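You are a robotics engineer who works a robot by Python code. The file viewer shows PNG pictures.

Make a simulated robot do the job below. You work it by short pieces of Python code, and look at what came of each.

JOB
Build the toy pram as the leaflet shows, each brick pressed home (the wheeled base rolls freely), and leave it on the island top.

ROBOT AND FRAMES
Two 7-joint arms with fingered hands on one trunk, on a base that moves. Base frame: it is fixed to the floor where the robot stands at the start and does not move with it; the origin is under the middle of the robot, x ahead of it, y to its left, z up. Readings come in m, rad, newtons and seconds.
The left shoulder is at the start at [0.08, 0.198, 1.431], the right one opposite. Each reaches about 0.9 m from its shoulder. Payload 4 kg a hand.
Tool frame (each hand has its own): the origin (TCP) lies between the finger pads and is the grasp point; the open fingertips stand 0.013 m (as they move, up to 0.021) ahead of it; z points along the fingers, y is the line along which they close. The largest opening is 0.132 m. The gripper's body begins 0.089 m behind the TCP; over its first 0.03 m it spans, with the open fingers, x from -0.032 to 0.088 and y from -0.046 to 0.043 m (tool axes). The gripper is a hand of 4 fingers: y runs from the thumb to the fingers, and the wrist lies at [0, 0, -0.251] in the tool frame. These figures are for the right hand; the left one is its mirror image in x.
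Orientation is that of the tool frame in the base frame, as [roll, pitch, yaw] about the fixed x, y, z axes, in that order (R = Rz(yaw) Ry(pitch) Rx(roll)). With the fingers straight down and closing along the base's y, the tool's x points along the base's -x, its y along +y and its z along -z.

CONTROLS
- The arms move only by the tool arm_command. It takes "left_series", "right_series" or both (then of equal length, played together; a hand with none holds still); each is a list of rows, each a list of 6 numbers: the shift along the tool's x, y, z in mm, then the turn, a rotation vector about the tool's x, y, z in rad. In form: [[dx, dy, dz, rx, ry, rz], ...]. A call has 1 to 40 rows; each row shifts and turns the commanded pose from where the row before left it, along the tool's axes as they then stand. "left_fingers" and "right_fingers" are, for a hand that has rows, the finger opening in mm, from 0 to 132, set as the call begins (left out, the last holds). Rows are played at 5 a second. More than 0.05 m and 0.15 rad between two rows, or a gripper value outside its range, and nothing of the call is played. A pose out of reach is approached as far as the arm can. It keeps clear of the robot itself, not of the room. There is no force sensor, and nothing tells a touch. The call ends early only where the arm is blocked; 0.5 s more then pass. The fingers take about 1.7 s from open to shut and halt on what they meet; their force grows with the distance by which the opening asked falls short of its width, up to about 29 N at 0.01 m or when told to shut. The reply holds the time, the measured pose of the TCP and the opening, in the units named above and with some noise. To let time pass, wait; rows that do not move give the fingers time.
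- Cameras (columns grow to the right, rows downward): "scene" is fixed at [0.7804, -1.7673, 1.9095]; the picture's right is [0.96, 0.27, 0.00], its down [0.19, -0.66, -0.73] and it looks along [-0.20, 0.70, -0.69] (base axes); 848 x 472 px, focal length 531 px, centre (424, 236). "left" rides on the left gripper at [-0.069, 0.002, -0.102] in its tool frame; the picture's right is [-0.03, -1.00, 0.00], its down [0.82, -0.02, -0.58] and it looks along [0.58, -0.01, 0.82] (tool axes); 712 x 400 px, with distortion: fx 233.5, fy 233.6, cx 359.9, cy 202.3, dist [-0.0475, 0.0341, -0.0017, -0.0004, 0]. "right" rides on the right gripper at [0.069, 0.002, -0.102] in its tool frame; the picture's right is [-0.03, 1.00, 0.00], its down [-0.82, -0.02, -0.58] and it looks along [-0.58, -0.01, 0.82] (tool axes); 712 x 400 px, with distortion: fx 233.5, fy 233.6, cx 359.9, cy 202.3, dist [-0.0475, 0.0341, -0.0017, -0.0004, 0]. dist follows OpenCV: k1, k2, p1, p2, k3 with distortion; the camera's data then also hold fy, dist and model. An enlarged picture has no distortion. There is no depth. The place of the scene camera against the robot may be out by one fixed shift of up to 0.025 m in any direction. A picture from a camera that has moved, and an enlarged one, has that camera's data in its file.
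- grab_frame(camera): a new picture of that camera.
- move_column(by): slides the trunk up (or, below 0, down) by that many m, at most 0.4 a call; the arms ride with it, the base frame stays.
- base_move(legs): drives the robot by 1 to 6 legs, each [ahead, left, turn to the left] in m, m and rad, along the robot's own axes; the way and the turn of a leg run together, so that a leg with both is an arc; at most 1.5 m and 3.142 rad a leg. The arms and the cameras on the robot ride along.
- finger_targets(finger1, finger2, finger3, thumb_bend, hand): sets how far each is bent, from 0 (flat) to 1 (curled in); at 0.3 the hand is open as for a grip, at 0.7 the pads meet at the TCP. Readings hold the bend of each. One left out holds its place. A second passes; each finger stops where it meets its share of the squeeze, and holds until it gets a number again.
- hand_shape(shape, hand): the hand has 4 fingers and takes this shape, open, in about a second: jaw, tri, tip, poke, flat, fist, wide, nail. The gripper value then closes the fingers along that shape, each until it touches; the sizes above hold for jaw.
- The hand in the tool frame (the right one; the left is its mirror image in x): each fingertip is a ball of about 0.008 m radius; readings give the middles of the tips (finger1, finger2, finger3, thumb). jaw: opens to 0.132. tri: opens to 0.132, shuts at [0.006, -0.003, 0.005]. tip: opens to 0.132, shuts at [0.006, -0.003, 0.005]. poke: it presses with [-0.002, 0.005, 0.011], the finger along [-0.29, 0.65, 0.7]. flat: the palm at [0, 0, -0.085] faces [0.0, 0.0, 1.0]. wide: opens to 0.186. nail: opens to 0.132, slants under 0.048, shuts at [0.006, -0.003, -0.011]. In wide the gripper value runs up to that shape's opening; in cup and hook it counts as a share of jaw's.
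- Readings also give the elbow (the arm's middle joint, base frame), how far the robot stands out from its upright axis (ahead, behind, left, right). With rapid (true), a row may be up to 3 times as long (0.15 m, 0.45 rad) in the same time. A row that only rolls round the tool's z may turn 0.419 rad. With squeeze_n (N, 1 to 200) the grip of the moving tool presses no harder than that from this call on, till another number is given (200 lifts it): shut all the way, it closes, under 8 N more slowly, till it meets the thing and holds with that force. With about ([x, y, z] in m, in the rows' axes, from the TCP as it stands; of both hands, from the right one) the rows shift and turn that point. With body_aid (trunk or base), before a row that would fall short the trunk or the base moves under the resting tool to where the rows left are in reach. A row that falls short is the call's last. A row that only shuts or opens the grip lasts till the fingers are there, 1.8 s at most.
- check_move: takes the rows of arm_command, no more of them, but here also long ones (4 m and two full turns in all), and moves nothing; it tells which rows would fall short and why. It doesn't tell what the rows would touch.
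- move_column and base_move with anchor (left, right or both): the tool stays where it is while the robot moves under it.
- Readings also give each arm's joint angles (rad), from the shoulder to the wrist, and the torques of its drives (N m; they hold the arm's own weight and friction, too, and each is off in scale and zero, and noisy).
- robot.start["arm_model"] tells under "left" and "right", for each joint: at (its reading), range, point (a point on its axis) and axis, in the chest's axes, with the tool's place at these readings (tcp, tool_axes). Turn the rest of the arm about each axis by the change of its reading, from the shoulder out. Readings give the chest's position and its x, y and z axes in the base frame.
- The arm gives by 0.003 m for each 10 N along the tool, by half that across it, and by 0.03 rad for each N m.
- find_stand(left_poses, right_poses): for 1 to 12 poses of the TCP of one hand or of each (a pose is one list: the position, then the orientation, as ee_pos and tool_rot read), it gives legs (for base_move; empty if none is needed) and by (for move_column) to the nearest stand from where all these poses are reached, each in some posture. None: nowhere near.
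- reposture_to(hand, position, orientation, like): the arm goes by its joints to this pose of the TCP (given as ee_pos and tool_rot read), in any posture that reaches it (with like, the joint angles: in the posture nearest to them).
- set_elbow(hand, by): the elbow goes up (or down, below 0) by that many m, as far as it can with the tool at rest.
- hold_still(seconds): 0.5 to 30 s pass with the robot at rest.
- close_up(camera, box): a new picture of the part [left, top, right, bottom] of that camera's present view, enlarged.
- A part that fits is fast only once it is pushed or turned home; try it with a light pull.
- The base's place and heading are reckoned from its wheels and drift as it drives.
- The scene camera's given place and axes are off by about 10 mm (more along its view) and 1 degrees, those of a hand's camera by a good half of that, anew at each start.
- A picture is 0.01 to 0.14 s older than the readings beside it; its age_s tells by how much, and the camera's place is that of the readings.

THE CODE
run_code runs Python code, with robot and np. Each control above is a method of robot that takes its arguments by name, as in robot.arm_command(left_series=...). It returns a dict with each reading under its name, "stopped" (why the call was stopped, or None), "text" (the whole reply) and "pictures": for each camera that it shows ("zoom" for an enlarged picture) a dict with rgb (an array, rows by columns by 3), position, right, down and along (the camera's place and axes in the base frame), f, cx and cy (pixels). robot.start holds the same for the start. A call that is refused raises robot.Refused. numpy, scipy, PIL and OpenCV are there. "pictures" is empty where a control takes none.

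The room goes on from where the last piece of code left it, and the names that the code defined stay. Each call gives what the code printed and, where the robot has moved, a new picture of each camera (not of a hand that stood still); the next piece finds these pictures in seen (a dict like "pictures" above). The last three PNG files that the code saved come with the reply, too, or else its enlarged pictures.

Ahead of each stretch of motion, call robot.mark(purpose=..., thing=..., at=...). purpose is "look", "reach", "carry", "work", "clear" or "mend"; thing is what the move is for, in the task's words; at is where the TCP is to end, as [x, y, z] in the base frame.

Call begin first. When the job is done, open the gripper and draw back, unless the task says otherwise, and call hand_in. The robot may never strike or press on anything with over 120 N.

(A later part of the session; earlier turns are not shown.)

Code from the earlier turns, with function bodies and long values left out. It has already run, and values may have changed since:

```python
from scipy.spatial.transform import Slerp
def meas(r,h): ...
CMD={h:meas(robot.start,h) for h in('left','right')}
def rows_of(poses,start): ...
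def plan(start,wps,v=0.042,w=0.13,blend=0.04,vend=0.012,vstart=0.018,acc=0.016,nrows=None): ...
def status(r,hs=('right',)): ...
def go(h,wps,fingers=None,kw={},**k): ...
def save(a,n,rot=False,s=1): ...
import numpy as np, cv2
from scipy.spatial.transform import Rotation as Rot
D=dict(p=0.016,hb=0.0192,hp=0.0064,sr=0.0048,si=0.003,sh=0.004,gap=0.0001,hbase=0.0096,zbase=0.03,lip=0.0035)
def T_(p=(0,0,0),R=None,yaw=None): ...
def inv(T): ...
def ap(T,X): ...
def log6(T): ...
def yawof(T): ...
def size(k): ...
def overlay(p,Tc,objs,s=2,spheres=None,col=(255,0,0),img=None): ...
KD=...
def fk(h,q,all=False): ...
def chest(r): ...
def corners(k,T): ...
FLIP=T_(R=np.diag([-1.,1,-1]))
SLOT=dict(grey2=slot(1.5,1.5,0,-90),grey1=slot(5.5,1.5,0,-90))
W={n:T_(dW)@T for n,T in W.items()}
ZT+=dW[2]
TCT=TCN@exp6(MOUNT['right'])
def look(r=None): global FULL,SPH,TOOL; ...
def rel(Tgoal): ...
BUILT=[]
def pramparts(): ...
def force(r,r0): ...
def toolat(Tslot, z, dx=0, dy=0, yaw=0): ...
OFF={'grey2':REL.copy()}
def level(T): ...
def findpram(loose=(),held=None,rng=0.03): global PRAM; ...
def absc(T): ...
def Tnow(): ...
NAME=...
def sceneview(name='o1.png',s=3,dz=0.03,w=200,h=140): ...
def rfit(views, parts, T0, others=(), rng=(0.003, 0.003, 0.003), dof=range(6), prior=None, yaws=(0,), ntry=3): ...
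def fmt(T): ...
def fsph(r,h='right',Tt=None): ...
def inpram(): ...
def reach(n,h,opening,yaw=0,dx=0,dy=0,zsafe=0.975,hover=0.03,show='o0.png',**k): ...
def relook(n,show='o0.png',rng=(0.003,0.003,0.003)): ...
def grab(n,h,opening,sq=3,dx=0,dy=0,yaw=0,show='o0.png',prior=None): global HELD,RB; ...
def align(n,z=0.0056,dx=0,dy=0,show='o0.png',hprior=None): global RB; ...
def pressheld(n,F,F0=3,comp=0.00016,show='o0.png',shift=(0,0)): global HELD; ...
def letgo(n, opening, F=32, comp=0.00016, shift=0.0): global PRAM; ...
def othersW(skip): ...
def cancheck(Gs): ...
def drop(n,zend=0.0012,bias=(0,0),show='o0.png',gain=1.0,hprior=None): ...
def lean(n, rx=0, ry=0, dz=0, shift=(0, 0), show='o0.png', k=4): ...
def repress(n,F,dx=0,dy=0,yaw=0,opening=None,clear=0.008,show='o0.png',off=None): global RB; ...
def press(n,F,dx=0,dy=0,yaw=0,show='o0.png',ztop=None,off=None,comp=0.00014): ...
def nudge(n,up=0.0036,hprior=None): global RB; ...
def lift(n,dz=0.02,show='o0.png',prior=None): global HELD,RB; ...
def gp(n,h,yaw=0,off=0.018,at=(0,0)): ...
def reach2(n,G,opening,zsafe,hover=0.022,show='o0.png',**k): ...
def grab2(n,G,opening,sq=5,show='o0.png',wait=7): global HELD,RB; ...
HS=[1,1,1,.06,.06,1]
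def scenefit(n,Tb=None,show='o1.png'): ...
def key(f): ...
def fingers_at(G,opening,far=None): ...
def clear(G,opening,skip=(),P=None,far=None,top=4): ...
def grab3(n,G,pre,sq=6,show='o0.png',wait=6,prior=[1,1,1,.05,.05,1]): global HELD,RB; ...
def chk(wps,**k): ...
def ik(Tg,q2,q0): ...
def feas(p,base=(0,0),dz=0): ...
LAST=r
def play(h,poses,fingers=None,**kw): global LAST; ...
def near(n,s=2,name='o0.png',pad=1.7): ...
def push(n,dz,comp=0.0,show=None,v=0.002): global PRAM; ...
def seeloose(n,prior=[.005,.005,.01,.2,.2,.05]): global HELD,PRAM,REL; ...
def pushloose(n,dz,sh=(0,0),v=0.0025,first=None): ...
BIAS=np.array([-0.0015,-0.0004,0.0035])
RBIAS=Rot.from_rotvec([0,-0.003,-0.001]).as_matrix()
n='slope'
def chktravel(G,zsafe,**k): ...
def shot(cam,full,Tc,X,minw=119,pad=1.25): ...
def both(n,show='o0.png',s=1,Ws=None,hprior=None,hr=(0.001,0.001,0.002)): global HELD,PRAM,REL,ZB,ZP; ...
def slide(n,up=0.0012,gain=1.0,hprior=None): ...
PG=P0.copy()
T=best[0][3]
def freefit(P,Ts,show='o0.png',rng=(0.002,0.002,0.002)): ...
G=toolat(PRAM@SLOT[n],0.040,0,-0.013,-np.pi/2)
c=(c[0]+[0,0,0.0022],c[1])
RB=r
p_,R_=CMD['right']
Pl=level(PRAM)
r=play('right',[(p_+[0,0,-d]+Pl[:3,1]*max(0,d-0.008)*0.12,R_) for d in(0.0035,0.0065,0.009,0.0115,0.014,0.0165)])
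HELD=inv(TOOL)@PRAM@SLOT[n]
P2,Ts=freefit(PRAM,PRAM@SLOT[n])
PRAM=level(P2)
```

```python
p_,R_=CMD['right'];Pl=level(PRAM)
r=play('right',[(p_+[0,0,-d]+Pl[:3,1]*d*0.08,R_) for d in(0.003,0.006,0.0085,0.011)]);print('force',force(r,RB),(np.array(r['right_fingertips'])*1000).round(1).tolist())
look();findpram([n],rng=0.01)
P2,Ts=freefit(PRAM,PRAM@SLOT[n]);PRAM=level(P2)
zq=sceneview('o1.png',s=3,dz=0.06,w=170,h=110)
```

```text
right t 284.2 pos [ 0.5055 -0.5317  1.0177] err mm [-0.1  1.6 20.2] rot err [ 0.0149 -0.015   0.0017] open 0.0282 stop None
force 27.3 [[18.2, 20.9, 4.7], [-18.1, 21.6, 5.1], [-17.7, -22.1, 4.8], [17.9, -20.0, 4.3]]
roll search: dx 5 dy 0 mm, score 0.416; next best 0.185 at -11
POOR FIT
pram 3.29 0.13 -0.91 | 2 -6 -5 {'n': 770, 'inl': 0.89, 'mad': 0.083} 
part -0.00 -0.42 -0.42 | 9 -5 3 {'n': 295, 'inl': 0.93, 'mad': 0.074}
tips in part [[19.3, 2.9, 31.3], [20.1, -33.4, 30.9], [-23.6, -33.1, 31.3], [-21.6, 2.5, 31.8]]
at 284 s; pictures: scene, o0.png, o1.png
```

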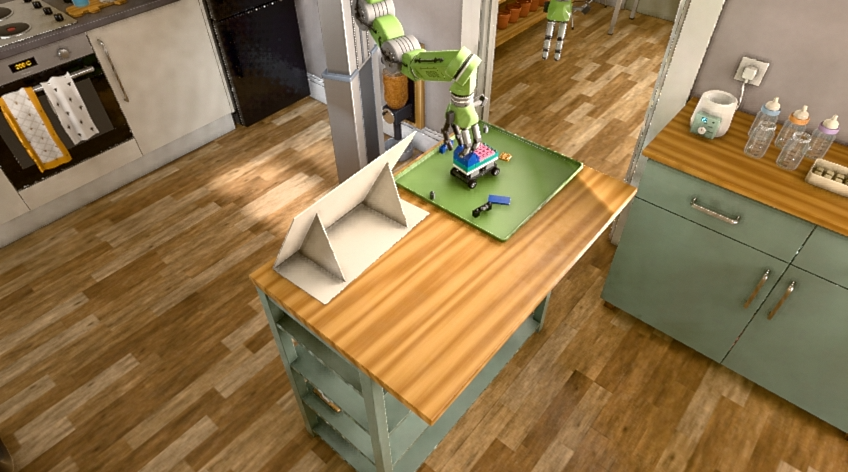

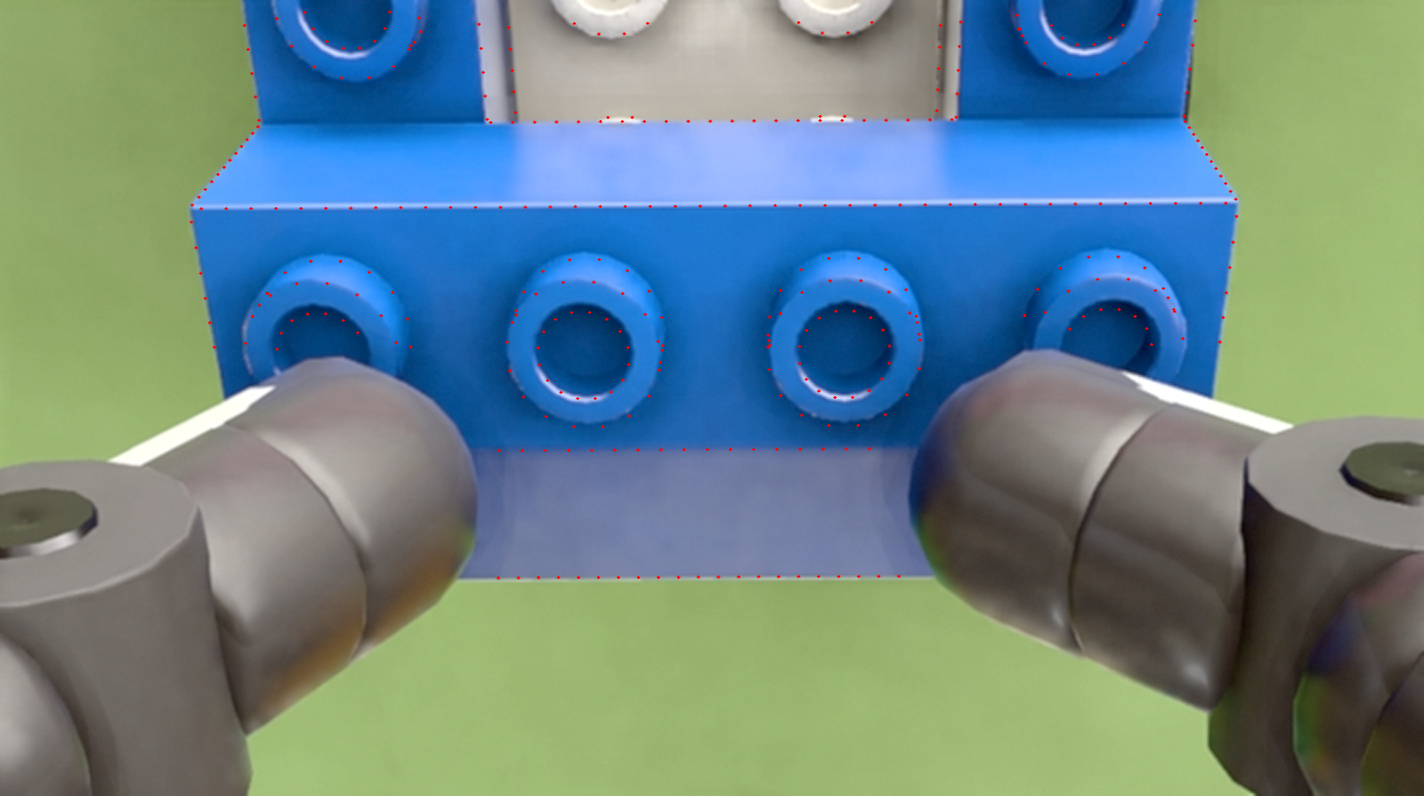

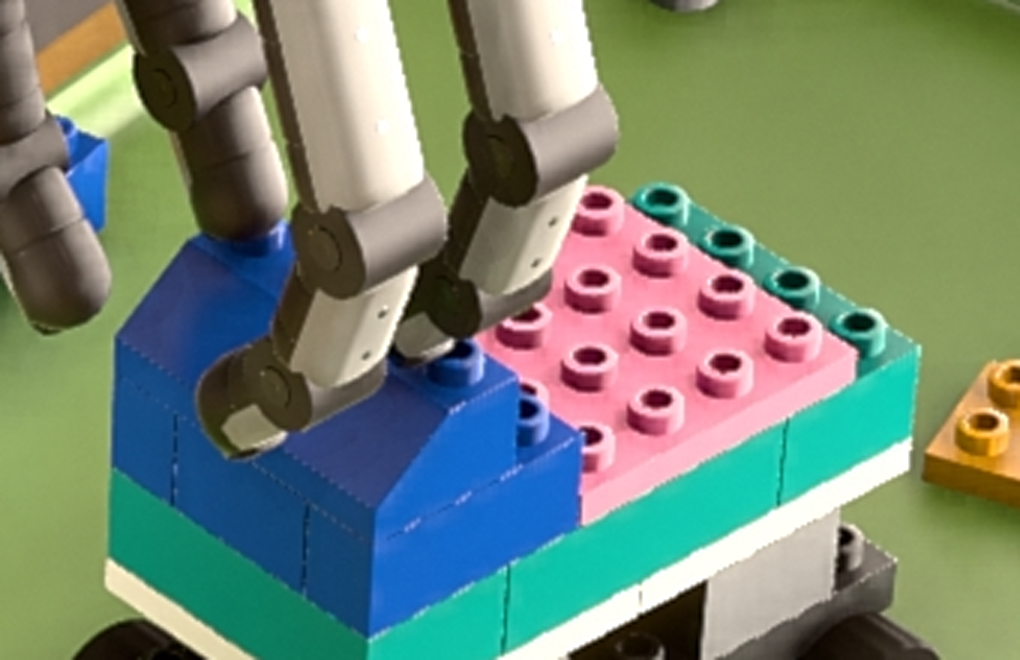

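```python
BUILT.append('slope');OFF['slope']=np.eye(4);W['base']=PRAM@T_([0,0,-D['hbase']])
def simq(poses,q=None,Ch=None):
    q=np.array(LAST['right_joint angles'] if q is None else q,float);Ch=chest(LAST) if Ch is None else Ch;out=[]
    for p,R in poses:
        Tg=inv(Ch)@T_(p,R)
        for _ in range(6):
            T0=fk('right',q);e=log6(inv(T0)@Tg);J=np.array([log6(inv(T0)@fk('right',q+np.eye(7)[i]*1e-5))/1e-5 for i in range(7)]).T
            q=q+np.linalg.pinv(J,1e-6)@e*0.7
        out.append(q.copy())
    return np.array(out)
def line(a,b,k=8):return [(np.array(a)+(np.array(b)-a)*(i+1)/k,FLIP[:3,:3]) for i in range(k)]
obs=[((0.4968,-0.5022,1.0164),[0.627,-0.456,1.459,0.885,2.25,2.386]),((0.4702,-0.5195,0.9451),[0.696,-0.471,1.332,0.869,2.402,2.142]),((0.547,-0.4832,1.0145),[0.506,-0.251,1.314,0.803,2.246,2.367]),((0.5151,-0.6428,0.9473),[0.824,0.166,0.909,0.565,2.473,2.009]),((0.5793,-0.5101,1.0144),[0.536,0.054,0.885,0.993,2.182,2.485]),((0.6637,-0.3065,0.9444),[0.065,0.185,0.665,0.887,2.395,2.152]),((0.5099,-0.5296,1.0272),[0.653,-0.159,1.051,1.1,2.056,2.623])]
for (a,qa),(b,qb) in zip(obs[:-1],obs[1:]):print(simq(line(np.array(a),b),qa+[0.3])[-1][:6].round(2),qb)
n='barch';W[n][2,3]=ZT
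G=gp(n,0.0292,yaw=-np.pi/2,off=0.018);print(G[:3,3],np.degrees(yawof(G@FLIP)),LAST['right_joint angles'])
print(simq(line(TOOL[:3,3]+[0,0,0.015],(0.47,-0.45,1.03),4)+line(np.array((0.47,-0.45,1.03)),G[:3,3]+[0,0,0.03],4)+line(G[:3,3]+[0,0,0.03],G[:3,3],2)).round(2))
print(feas(G[:3,3],(-0.058,0)),feas(G[:3,3]+[0,0,0.03],(-0.058,0)))
```

```text
[ 0.69 -0.4   1.24  0.85  2.43  2.09] [0.696, -0.471, 1.332, 0.869, 2.402, 2.142]
[ 0.51 -0.23  1.35  0.69  2.33  2.26] [0.506, -0.251, 1.314, 0.803, 2.246, 2.367]
[0.82 0.22 0.85 0.53 2.5  1.96] [0.824, 0.166, 0.909, 0.565, 2.473, 2.009]
[0.53 0.   1.16 0.62 2.34 2.24] [0.536, 0.054, 0.885, 0.993, 2.182, 2.485]
[0.07 0.26 0.54 0.94 2.4  2.15] [0.065, 0.185, 0.665, 0.887, 2.395, 2.152]
[ 0.65 -0.17  1.12  0.99  2.14  2.52] [0.653, -0.159, 1.051, 1.1, 2.056, 2.623]
[ 0.43879677 -0.37262182  0.91997959] -18.388224076881308 [0.674, -0.148, 1.019, 1.086, 2.128, 2.56, 2.033]
[[ 0.64 -0.38  1.48  0.75  2.28  2.34  0.07]
 [ 0.61 -0.49  1.52  0.82  2.27  2.35  0.09]
 [ 0.58 -0.59  1.55  0.89  2.26  2.36  0.11]
 [ 0.54 -0.69  1.58  0.96  2.26  2.37  0.14]
 [ 0.5  -0.75  1.53  1.05  2.29  2.31  0.22]
 [ 0.46 -0.8   1.47  1.12  2.33  2.25  0.3 ]
 [ 0.42 -0.84  1.4   1.19  2.37  2.19  0.39]
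 [ 0.36 -0.87  1.34  1.24  2.41  2.12  0.48]
 [ 0.36 -0.84  1.29  1.23  2.44  2.07  0.5 ]
 [ 0.36 -0.82  1.25  1.21  2.47  2.02  0.53]]
(np.float64(-0.65), np.float64(0.05)) (np.float64(-0.65), np.float64(0.05))
at 284 s; pictures: none, as the robot has not moved
```

```python
def mind(G,opening,skip=(),far=None,held=None):
    S=fingers_at(G,opening,far);P=level(PRAM);best=(9,None)
    S=np.r_[S,np.c_[ap(G,[[sx*0.018,sy*((opening if sx>0 or far is None else far)/2000+0.008),0.0125] for sx in(1,-1) for sy in(1,-1)]),np.full(4,0.002)]]
    if held:
        L,Wd,H=size(KD[held]);g=np.array([[x,y,0] for x in np.linspace(-L/2,L/2,7) for y in np.linspace(-Wd/2,Wd/2,3)]);S=np.r_[S,np.c_[ap(G@HELD,g),np.zeros(len(g))]]
    obs=[(m,KD[m],W[m]) for m in W if m not in skip and m!='base' and m!=held]+[(m,k,P@T) for m,(k,T) in zip(['base']+BUILT,pramparts()) if m not in skip]
    for m,k,T in obs:
        L,Wd,H=size(k);lo=np.array([-L/2,-Wd/2,0]);hi=np.array([L/2,Wd/2,H+(0 if k=='tile' else 0.004)])
        if k=='base':lo=np.array([-L/2,-0.048,-0.022]);hi[1]=0.048
        x=ap(inv(T),S[:,:3]);d=(np.linalg.norm(np.maximum(0,np.maximum(lo-x,x-hi)),axis=1)-S[:,3]).min()
        if d<best[0]:best=(d,m)
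    return round(float(best[0])*1000),best[1]
def via(pts,fr,G,**k):
    # flowing path through pts (with the share fr of the turn done at each) to G
    A=Tnow();sl=Slerp([0,1],Rot.from_matrix([A[:3,:3],G[:3,:3]]))
    wps=[absc(T_(p,sl(f).as_matrix())) for p,f in zip(pts,fr)]+[absc(G)]
    kk=dict(blend=[0.02]*len(pts),vend=0.008,vstart=0.012);kk.update(k);return plan(CMD['right'],wps,**kk)
def test(ps,opening,skip=(),far=None,held=None):
    print([mind(T_(p+BIAS,RBIAS@R),opening,skip,far,held) for p,R in ps])
    r=robot.check_move(right_series=rows_of(ps,CMD['right']));tx=r['text'].split('right fingertips')[0];print(len(ps),'rows:',tx);return 'every row is in reach' in tx
a=TOOL[:3,3];Gh=T_([0,0,0.024])@G
ps=via([a+[0,0,0.018],np.array([0.474,-0.452,1.03]),Gh[:3,3]+[0.003,-0.006,0.014]],[0.02,0.6,0.97],Gh,blend=[0.014,0.03,0.012],vstart=0.01)
test(ps,48,[n]);print(simq(ps)[[2,5,8,11,-1]].round(2))
```

```text
[(-2, 'slope'), (13, 'slope'), (15, 'slope'), (14, 'slope'), (14, 'slope'), (13, 'slope'), (13, 'slope'), (17, 'slope'), (22, 'slope'), (29, 'slope'), (37, 'slope'), (39, 'pink'), (48, 'pink'), (57, 'slope'), (62, 'slope'), (65, 'base'), (65, 'base')]
17 rows: every row is in reach

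[[ 0.64 -0.21  1.13  1.05  2.09  2.58  1.83]
 [ 0.6  -0.36  1.24  1.07  2.11  2.56  1.52]
 [ 0.56 -0.5   1.34  1.1   2.15  2.51  1.22]
 [ 0.49 -0.65  1.34  1.19  2.23  2.4   1.  ]
 [ 0.36 -0.79  1.22  1.3   2.4   2.15  0.78]]
at 284 s; pictures: scene
```

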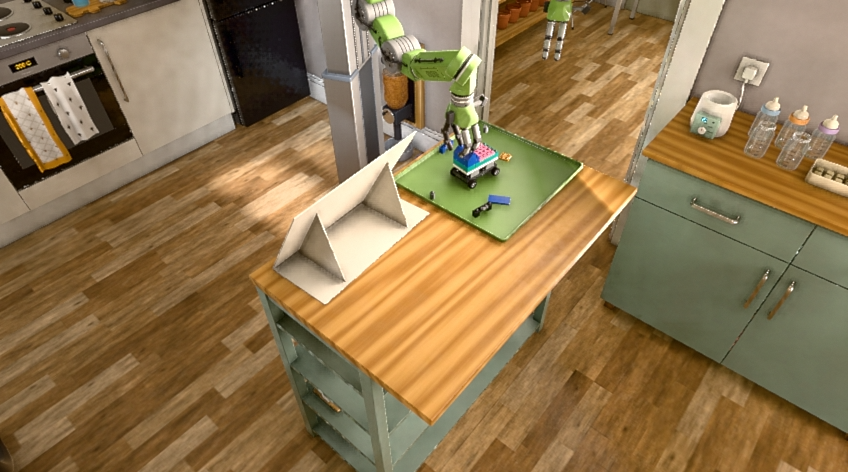

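```python
robot.mark(purpose='reach',thing=NAME[n],at=G[:3,3].tolist())
r=play('right',ps,fingers=48,squeeze_n=9);print(r['right_joint angles'],r['right_elbow'])
look();T=relook(n);print(T[2,3]-ZT)
zq=sceneview('o1.png',s=3,dz=0.05,w=170,h=130)
```

```text
right t 287.6 pos [ 0.4594 -0.42    0.9964] err mm [ 19.1 -47.8  55.9] rot err [-3.200e-03 -2.000e-04 -4.347e-01] open 0.0484 stop stopped in row 15 (right hand): the arm was blocked (arm near the robot's body); the commanded pose is now the measured one
Traceback (most recent call last):
  File "code158", line 2, in <module>
    r=play('right',ps,fingers=48,squeeze_n=9);print(r['right_joint angles'],r['right_elbow'])
  File "code125", line 7, in play
    CMD[h]=meas(r,h);raise RuntimeError(r['stopped'])
                     ^^^^^^^^^^^^^^^^^^^^^^^^^^^^^^^^
RuntimeError: stopped in row 15 (right hand): the arm was blocked (arm near the robot's body); the commanded pose is now the measured one
at 288 s; pictures: scene, right, left
```

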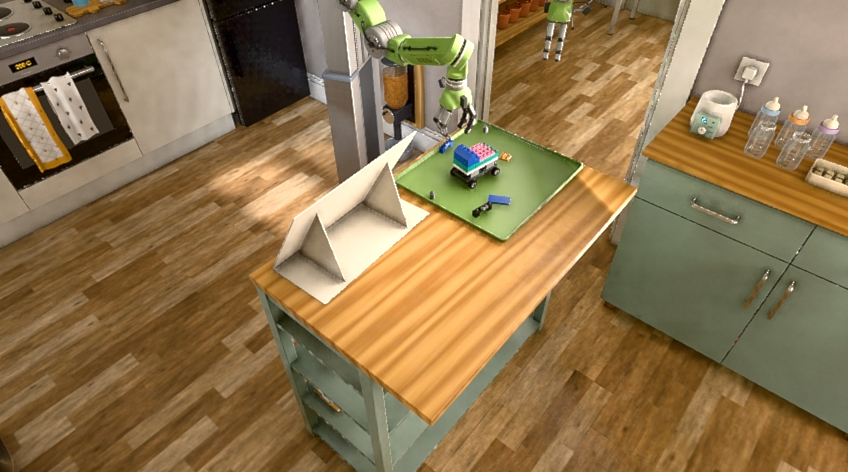

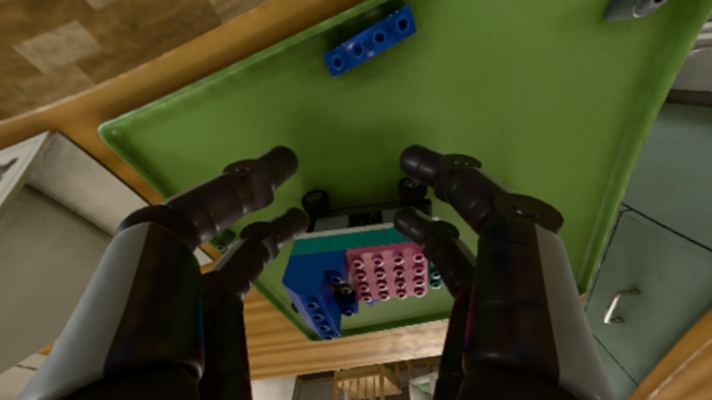

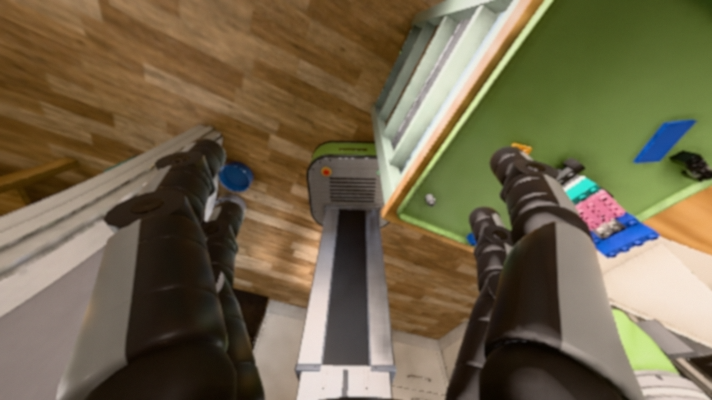

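```python
print(LAST['right_joint angles'],LAST['right_elbow'],LAST['chest position'])
Ch=chest(LAST);q0=np.array(LAST['right_joint angles']);Tg=fk('right',q0)
for q2 in(-0.7,-0.6,-0.5,-0.4,-0.35,-0.3,-0.2):
    q,c=ik(Tg,q2,q0);pts=ap(Ch,fk('right',q,True)[1])
    qq=simq(plan(CMD['right'],[absc(Gh),absc(G)],v=0.02),q)[-1]
    print(q.round(2),'%.1e'%c,'elbow',pts[3].round(3),'-> at the arch',qq.round(2),ap(Ch,fk('right',qq,True)[1])[3].round(3))
```

```text
[0.471, -0.724, 1.356, 1.243, 2.236, 2.389, 0.951] [0.1899, -0.2799, 1.1939] [0.0977, -0.0771, 1.4328]
[ 0.47 -0.7   1.31  1.28  2.21  2.42  0.93] 4.9e-27 elbow [ 0.191 -0.281  1.188] -> at the arch [ 0.36 -0.75  1.11  1.35  2.42  2.1   0.82] [ 0.153 -0.265  1.165]
[ 0.47 -0.6   1.14  1.41  2.11  2.55  0.83] 4.3e-16 elbow [ 0.195 -0.283  1.169] -> at the arch [ 0.36 -0.64  0.9   1.5   2.36  2.2   0.76] [ 0.154 -0.265  1.145]
[ 0.47 -0.5   0.97  1.54  2.    2.69  0.71] 5.5e-22 elbow [ 0.199 -0.286  1.152] -> at the arch [ 0.36 -0.52  0.68  1.66  2.3   2.3   0.69] [ 0.156 -0.266  1.127]
[ 0.47 -0.4   0.8   1.66  1.84  2.86  0.56] 3.1e-22 elbow [ 0.204 -0.288  1.137] -> at the arch [ 0.36 -0.37  0.41  1.84  2.23  2.41  0.62] [ 0.158 -0.267  1.11 ]
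[ 0.47 -0.35  0.71  1.72  1.41  3.3   0.13] 3.0e-16 elbow [ 0.206 -0.289  1.131] -> at the arch [ 0.36 -0.15  0.01  2.07  0.98  3.78 -0.62] [ 0.161 -0.268  1.095]
[ 0.47 -0.3   0.62  1.79  1.57  3.14  0.28] 3.0e-06 elbow [ 0.207 -0.29   1.124] -> at the arch [ 0.36 -0.07 -0.16  2.16  2.15  2.51  0.54] [ 0.162 -0.268  1.094]
[ 0.47 -0.2   0.4   1.94  1.57  3.14  0.28] 5.3e-05 elbow [ 0.206 -0.289  1.111] -> at the arch [ 0.36 -0.06 -0.17  2.17  2.15  2.51  0.54] [ 0.162 -0.268  1.094]
at 288 s; pictures: none, as the robot has not moved
```

```python
robot.mark(purpose='mend',thing=NAME[n],at=G[:3,3].tolist())
r=robot.set_elbow(hand='right',by=-0.043);LAST=r;print(r['right_joint angles'],r['right_elbow'],r['stopped']);status(r)
BIAS=np.array([-0.0007,0.0004,0.0018]);CMD['right']=(0.5*(CMD['right'][0]+meas(r,'right')[0]-BIAS),CMD['right'][1])
robot.mark(purpose='reach',thing=NAME[n],at=G[:3,3].tolist())
ps=via([Gh[:3,3]+[0.003,-0.006,0.014]],[0.95],Gh,blend=[0.012],vstart=0.012)
r=play('right',ps);print(r['right_joint angles'],r['right_elbow'])
look();T=relook(n,rng=(0.004,0.004,0.003));print(T[2,3]-ZT)
zq=sceneview('o1.png',s=3,dz=0.05,w=170,h=130)
```

```text
[0.469, -0.653, 1.278, 1.372, 2.032, 2.651, 0.747] [0.1938, -0.2863, 1.1604] None
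right t 288.7 pos [ 0.4608 -0.4199  0.999 ] err mm [1.4 0.1 2.6] rot err [-0.    -0.    -0.001] open 0.0484 stop None
right t 290.8 pos [ 0.4397 -0.3729  0.9438] err mm [0.2 0.1 1.6] rot err [-0.0015  0.0007 -0.0017] open 0.0484 stop None
[0.356, -0.744, 1.105, 1.508, 2.243, 2.382, 0.637] [0.1544, -0.2669, 1.1401]
barch shift -0.86 0.05 -0.71 | 0 0 4 {'n': 325, 'inl': 0.97, 'mad': 0.082} in tool [18.5 -0.9 58.8]
-0.0007093934660047374
at 291 s; pictures: scene, right, o0.png, o1.png
```

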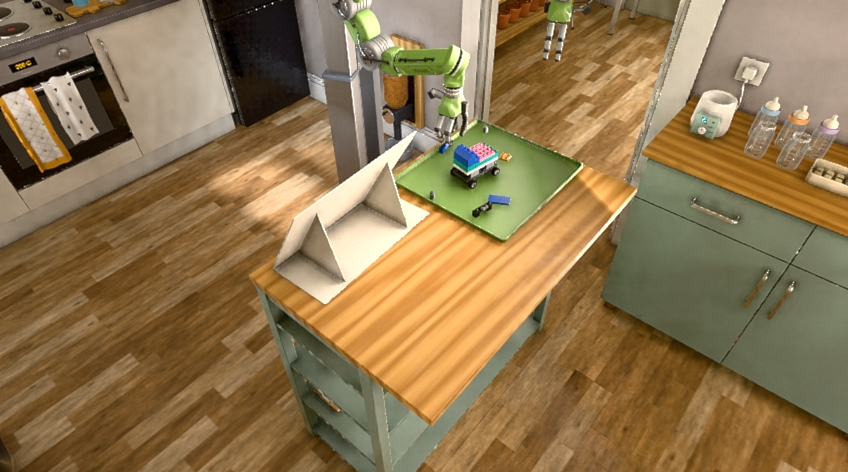

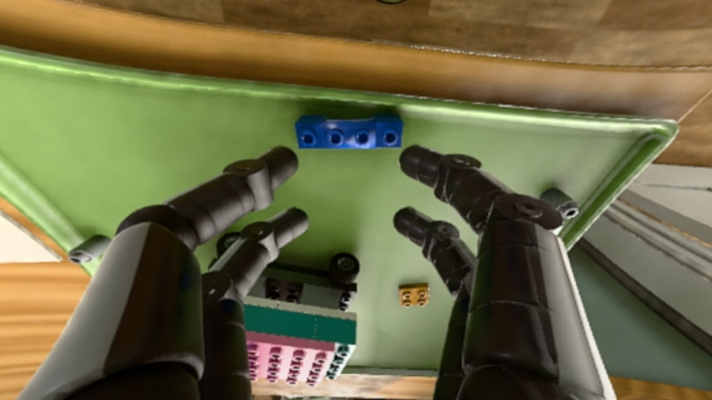

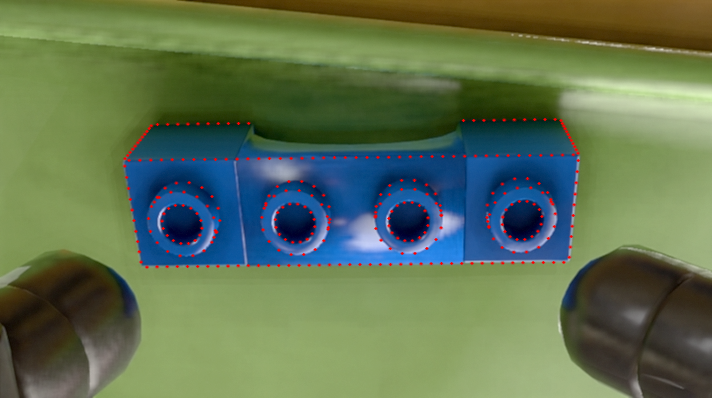

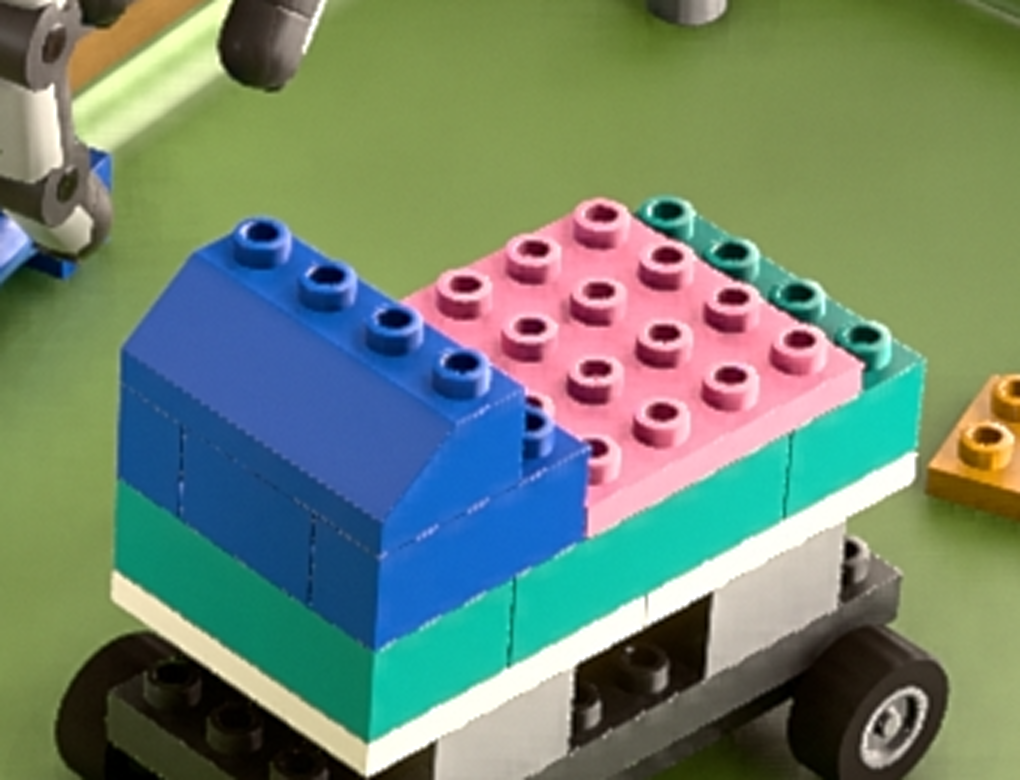

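```python
def grab3(n,G,pre,sq=6,show='o0.png',wait=6,prior=[1,1,1,.05,.05,1],to=0):
    global RB,HELD
    RB=LAST
    r=go('right',[rel(G)],v=0.014,vend=0.003,vstart=0.008,acc=0.004,fingers=pre);print('tips',(np.array(r['right_fingertips'])*1000).round(1).tolist())
    r=play('right',[CMD['right']]*wait,fingers=to,squeeze_n=sq);print('force',force(r,RB),'tips',(np.array(r['right_fingertips'])*1000).round(1).tolist())
    look();Tc=TOOL@TCT;k=KD[n];p=shot('right',FULL,Tc,corners(k,W[n]),pad=1.5)
    T,info=rfit([(p,Tc)],[(k,np.eye(4))],W[n],dof=range(5 if k=='round' else 6),rng=(0.004,0.004,0.003),prior=prior)
    HELD=inv(TOOL)@T;print('held',fmt(T_(HELD[:3,3],HELD[:3,:3]@FLIP[:3,:3])),info)
    if show:save(overlay(p,Tc,[(k,T)],spheres=SPH,s=1),show)
grab3(n,gp(n,0.0293,yaw=-np.pi/2,off=0.0182),None,sq=7,show='o1.png',wait=4,to=32)
t=np.array(LAST['right_fingertips'])*1000;print(LAST['right_joint angles'])
if 26.5<(t[0,1]-t[3,1])/2<29.8: ok=lift(n,0.014,prior=[1,1,1,.1,.1,1])
```

```text
right t 291.9 pos [ 0.4375 -0.373   0.9202] err mm [-1.3  0.8  2.5] rot err [-0.0022  0.0056 -0.0052] open 0.0484 stop None
tips [[18.2, 32.0, 4.6], [-18.0, 31.9, 5.1], [-18.0, -31.0, 5.2], [17.5, -31.9, 5.1]]
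right t 293.1 pos [ 0.4384 -0.3724  0.9212] err mm [-0.4  1.4  3.5] rot err [-0.0003  0.005  -0.0052] open 0.0353 stop None
force 2.6 tips [[18.1, 27.7, 5.4], [-18.2, 15.4, 1.8], [-17.2, -14.7, 2.4], [17.4, -27.2, 4.8]]
held 17.71 -1.02 35.66 | 6 -6 -1574 {'n': 228, 'inl': 0.95, 'mad': 0.062}
[0.358, -0.716, 1.033, 1.487, 2.318, 2.272, 0.709]
right t 293.9 pos [ 0.4366 -0.3732  0.9343] err mm [-2.2  0.6  2.6] rot err [-0.0028  0.0037 -0.0052] open 0.0345 stop None
tips [[18.1, 27.7, 5.4], [-18.2, 15.4, 1.8], [-17.2, -14.7, 2.4], [17.4, -27.2, 4.8]]
held True scores 0.59 / on the tray 0.33
held 17.66 -1.27 36.29 | 10 0 -1574 {'n': 229, 'inl': 0.97, 'mad': 0.052}
at 294 s; pictures: scene, right, o1.png, o0.png
```

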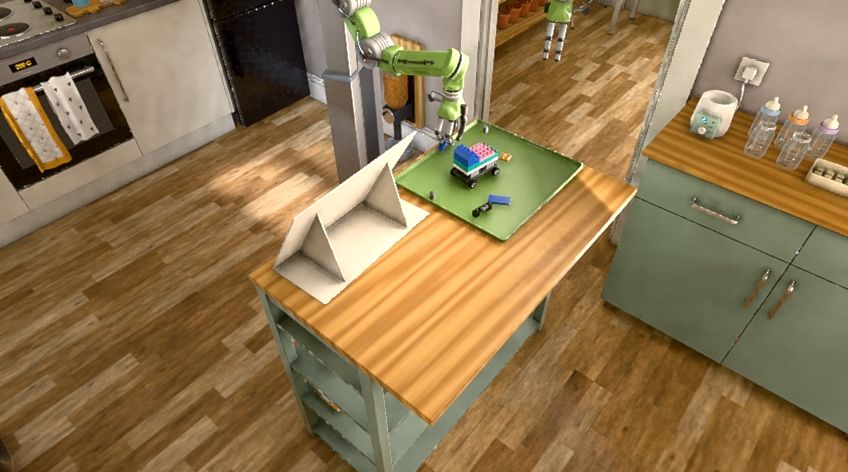

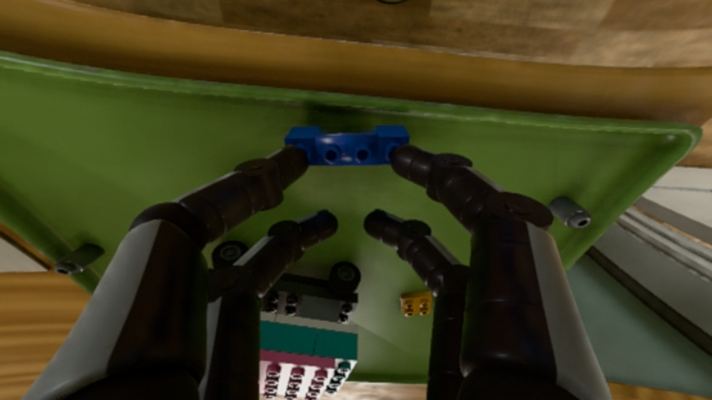

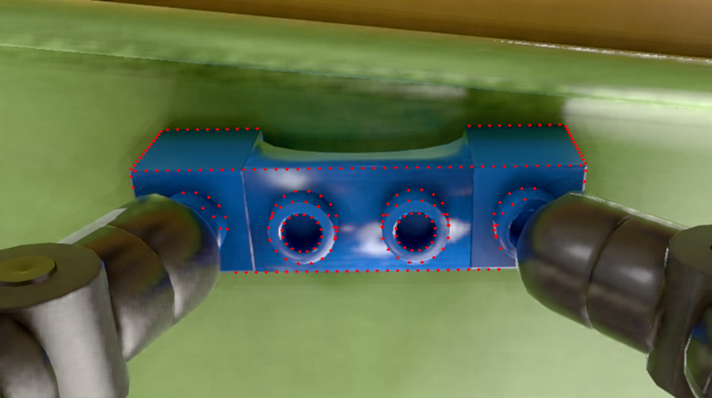

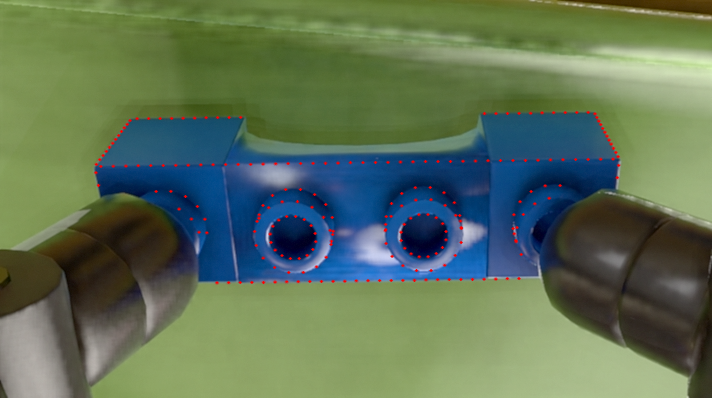

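```python
Pl=level(PRAM);Gt=Pl@SLOT[n]@T_([0,0.006,0.012])@inv(HELD);print(Gt[:3,3],np.degrees(yawof(Gt@FLIP)),ap(inv(Pl),Gt[:3,3]),ap(inv(Pl),TOOL[:3,3]))
pw=lambda x,y,z:np.r_[ap(Pl,[x/1000,y/1000,0])[:2],z]
ps=via([pw(28,112,0.972),pw(0,62,1.034),pw(-30,4,1.036)],[0.2,0.7,0.98],Gt,blend=[0.025,0.025,0.006],v=0.032,vstart=0.008)
ok=test(ps,40,far=14,held=n);print(simq(ps)[::2].round(2))
```

```text
[ 0.52388424 -0.50981547  1.02990155] -124.37190865042848 [-0.03587266 -0.00097885  0.11219309] [0.02763837 0.14739425 0.01550797]
[(63, 'base'), (59, 'base'), (56, 'base'), (45, 'pink'), (38, 'pink'), (34, 'pink'), (32, 'pink'), (32, 'pink'), (30, 'pink'), (24, 'pink'), (22, 'pink'), (19, 'slope'), (16, 'slope'), (14, 'b13a'), (12, 'slope'), (6, 'slope')]
16 rows: every row is in reach

[[ 0.37 -0.71  1.07  1.46  2.3   2.31  0.74]
 [ 0.39 -0.64  1.13  1.41  2.21  2.43  0.87]
 [ 0.41 -0.59  1.16  1.37  2.14  2.53  1.02]
 [ 0.44 -0.54  1.18  1.34  2.07  2.62  1.17]
 [ 0.47 -0.49  1.21  1.3   1.99  2.71  1.31]
 [ 0.5  -0.42  1.21  1.25  1.92  2.79  1.47]
 [ 0.54 -0.29  1.14  1.2   1.88  2.83  1.63]
 [ 0.58 -0.14  1.02  1.18  1.86  2.85  1.82]]
at 294 s; pictures: scene
```

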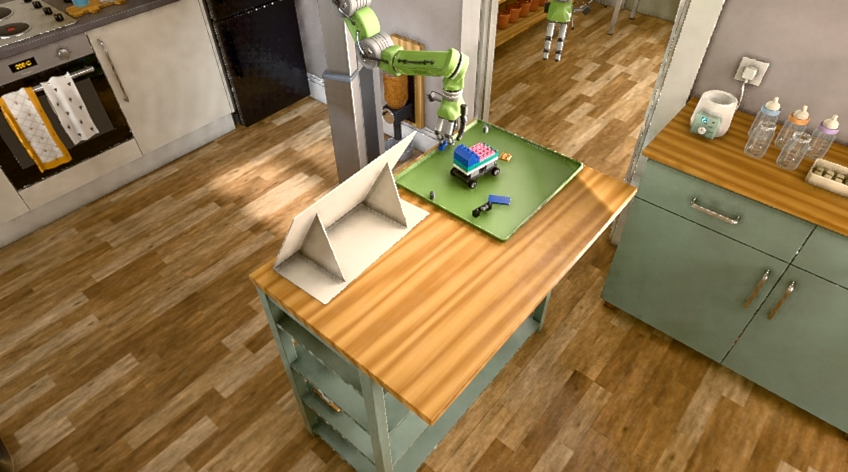

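```python
robot.mark(purpose='carry',thing=NAME[n],at=(Pl@SLOT[n]@inv(HELD))[:3,3].tolist())
r=play('right',ps);RB=r;print(r['right_joint angles'],(np.array(r['right_fingertips'])*1000).round(1).tolist())
del W[n];look();findpram(held=n,rng=0.02);both(n,hprior=HS,s=1.5)
```

```text
right t 297.8 pos [ 0.5228 -0.5091  1.0307] err mm [-1.8  1.1  2.6] rot err [-0.0041 -0.0041 -0.0019] open 0.0345 stop None
[0.599, -0.187, 1.096, 1.08, 2.077, 2.606, 2.077] [[18.1, 27.7, 5.4], [-18.2, 15.4, 1.8], [-17.2, -14.7, 2.4], [17.4, -27.2, 4.8]]
roll search: dx 1 dy 0 mm, score 0.398; next best 0.226 at 17
pram shift -0.10 0.87 0.60 | 2 -2 0 {'n': 2761, 'inl': 0.89, 'mad': 0.079}
held 17.72 -1.29 36.27 | 8 6 -1573 {'n': 229, 'inl': 0.96, 'mad': 0.072}
barch from its seat: -0.28 5.08 12.24 | -1 -2 -2
at 298 s; pictures: scene, right, o0.png
```

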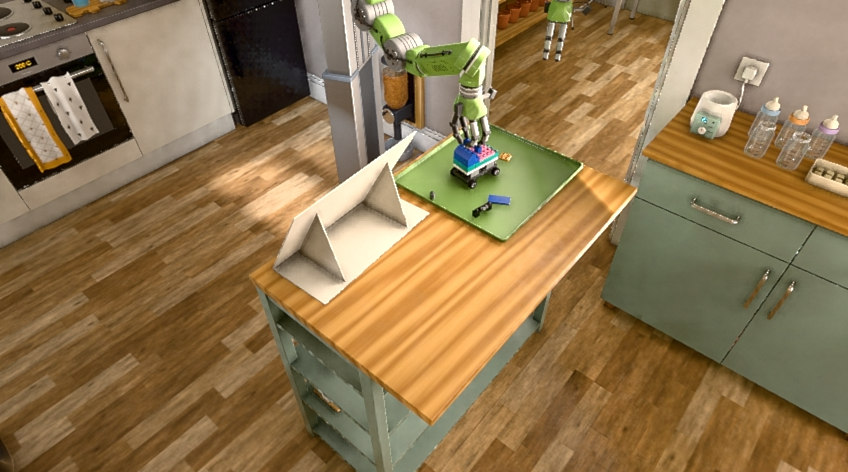

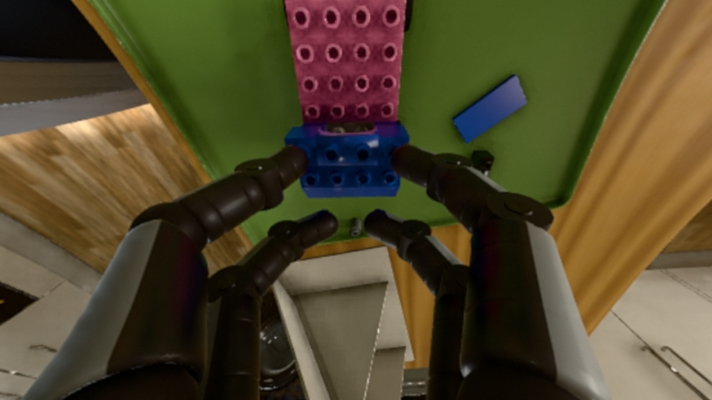

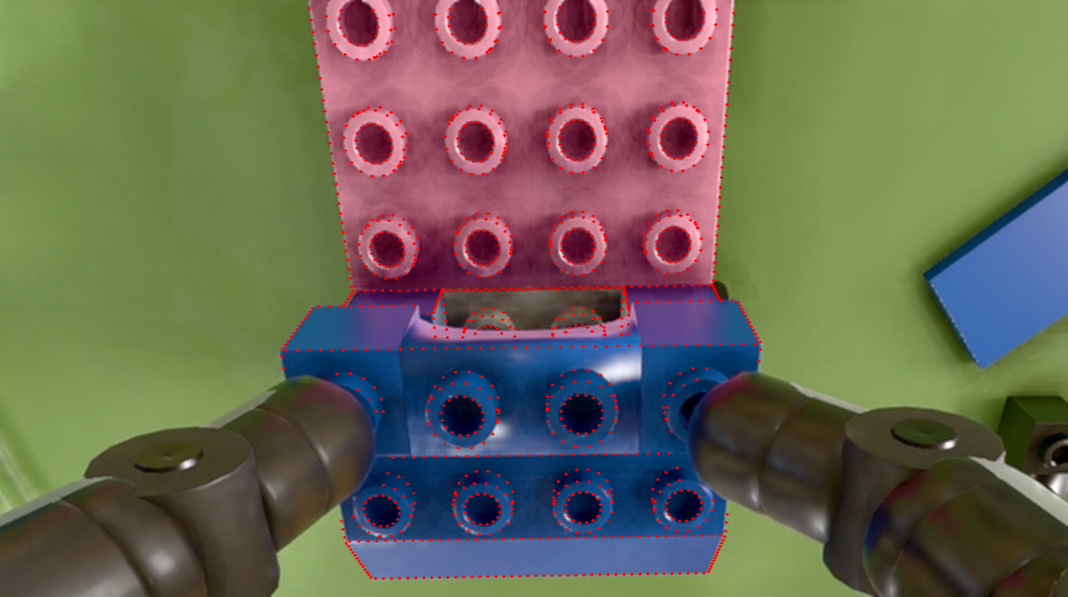

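```python
align(n,z=0.0052,dy=0.0001,hprior=HS,show=None);near(n,pad=1.4)
```

```text
right t 299.4 pos [ 0.5224 -0.5127  1.0234] err mm [0.3 1.8 2.4] rot err [-0.0064 -0.0053 -0.0035] open 0.0345 stop None
pram shift 0.57 -0.61 -0.45 | 0 -1 1 {'n': 2733, 'inl': 0.89, 'mad': 0.093}
held 18.08 -1.29 36.03 | -3 19 -1573 {'n': 228, 'inl': 0.87, 'mad': 0.081}
barch from its seat: 0.34 1.25 5.32 | 15 1 -1
at 299 s; pictures: scene, right, o0.png
```

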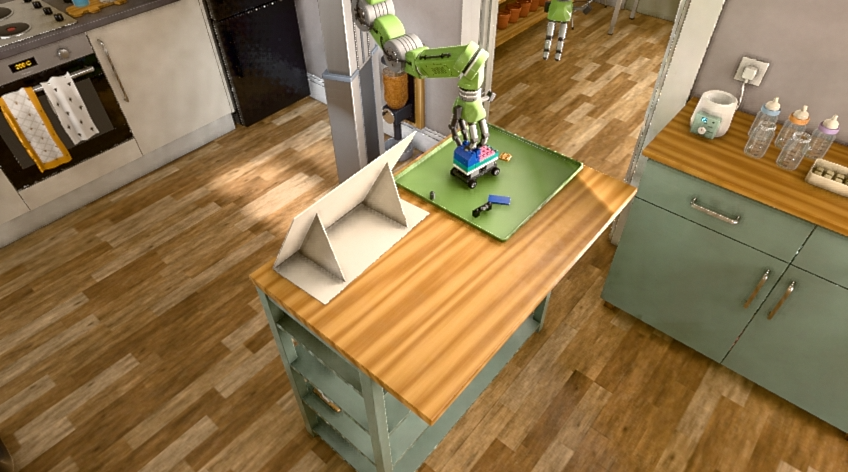

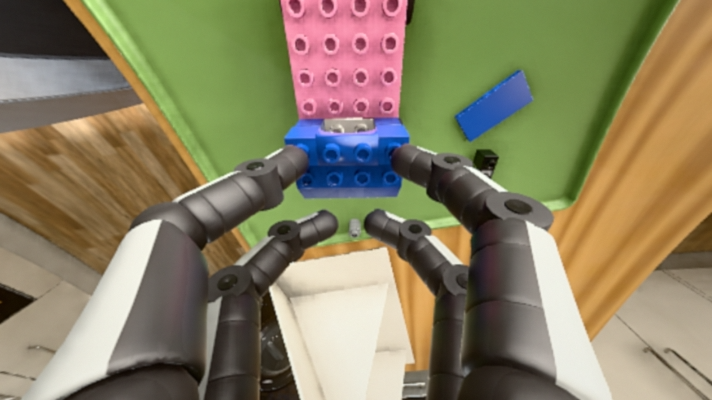

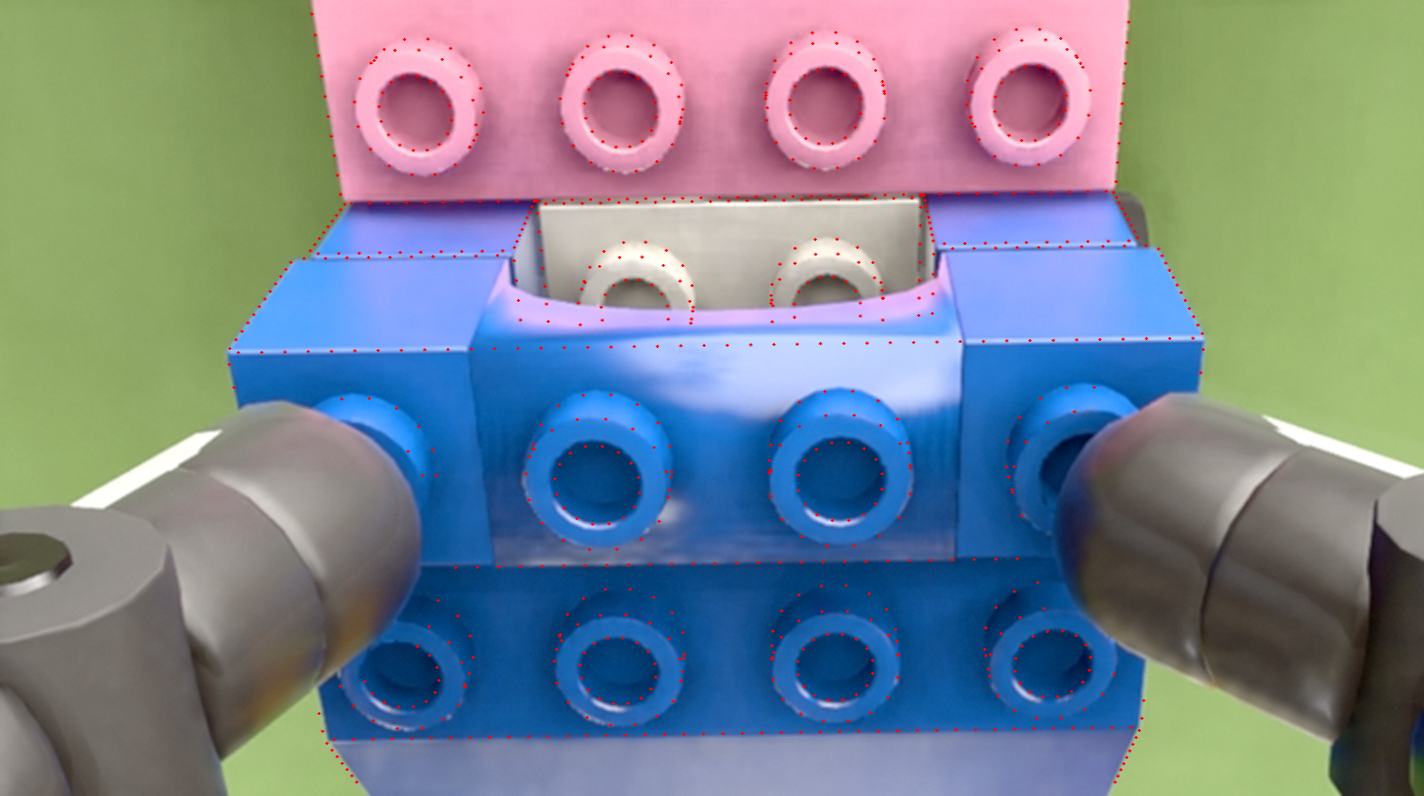

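```python
REL=T_([0.0003,0.0011,0.0053]);HELD=inv(TOOL)@PRAM@SLOT[n]@REL
ok=drop(n,zend=0.0022,hprior=[1,1,1,.02,.02,1],show=None);near(n,pad=1.4)
zq=sceneview('o1.png',s=3,dz=0.06,w=170,h=110)
```

```text
right t 300.1 pos [ 0.5196 -0.5133  1.0218] err mm [-1.6  2.   4.1] rot err [-0.0064 -0.0053 -0.0035] open 0.0346 stop None
force -0.2
pram shift -0.47 0.90 0.99 | 0 -1 -1 {'n': 2631, 'inl': 0.88, 'mad': 0.086}
held 18.10 -1.23 35.78 | 7 11 -1574 {'n': 229, 'inl': 0.9, 'mad': 0.061}
barch from its seat: -0.07 -0.40 3.19 | 4 2 -0
captured False
at 300 s; pictures: scene, o0.png, o1.png
```

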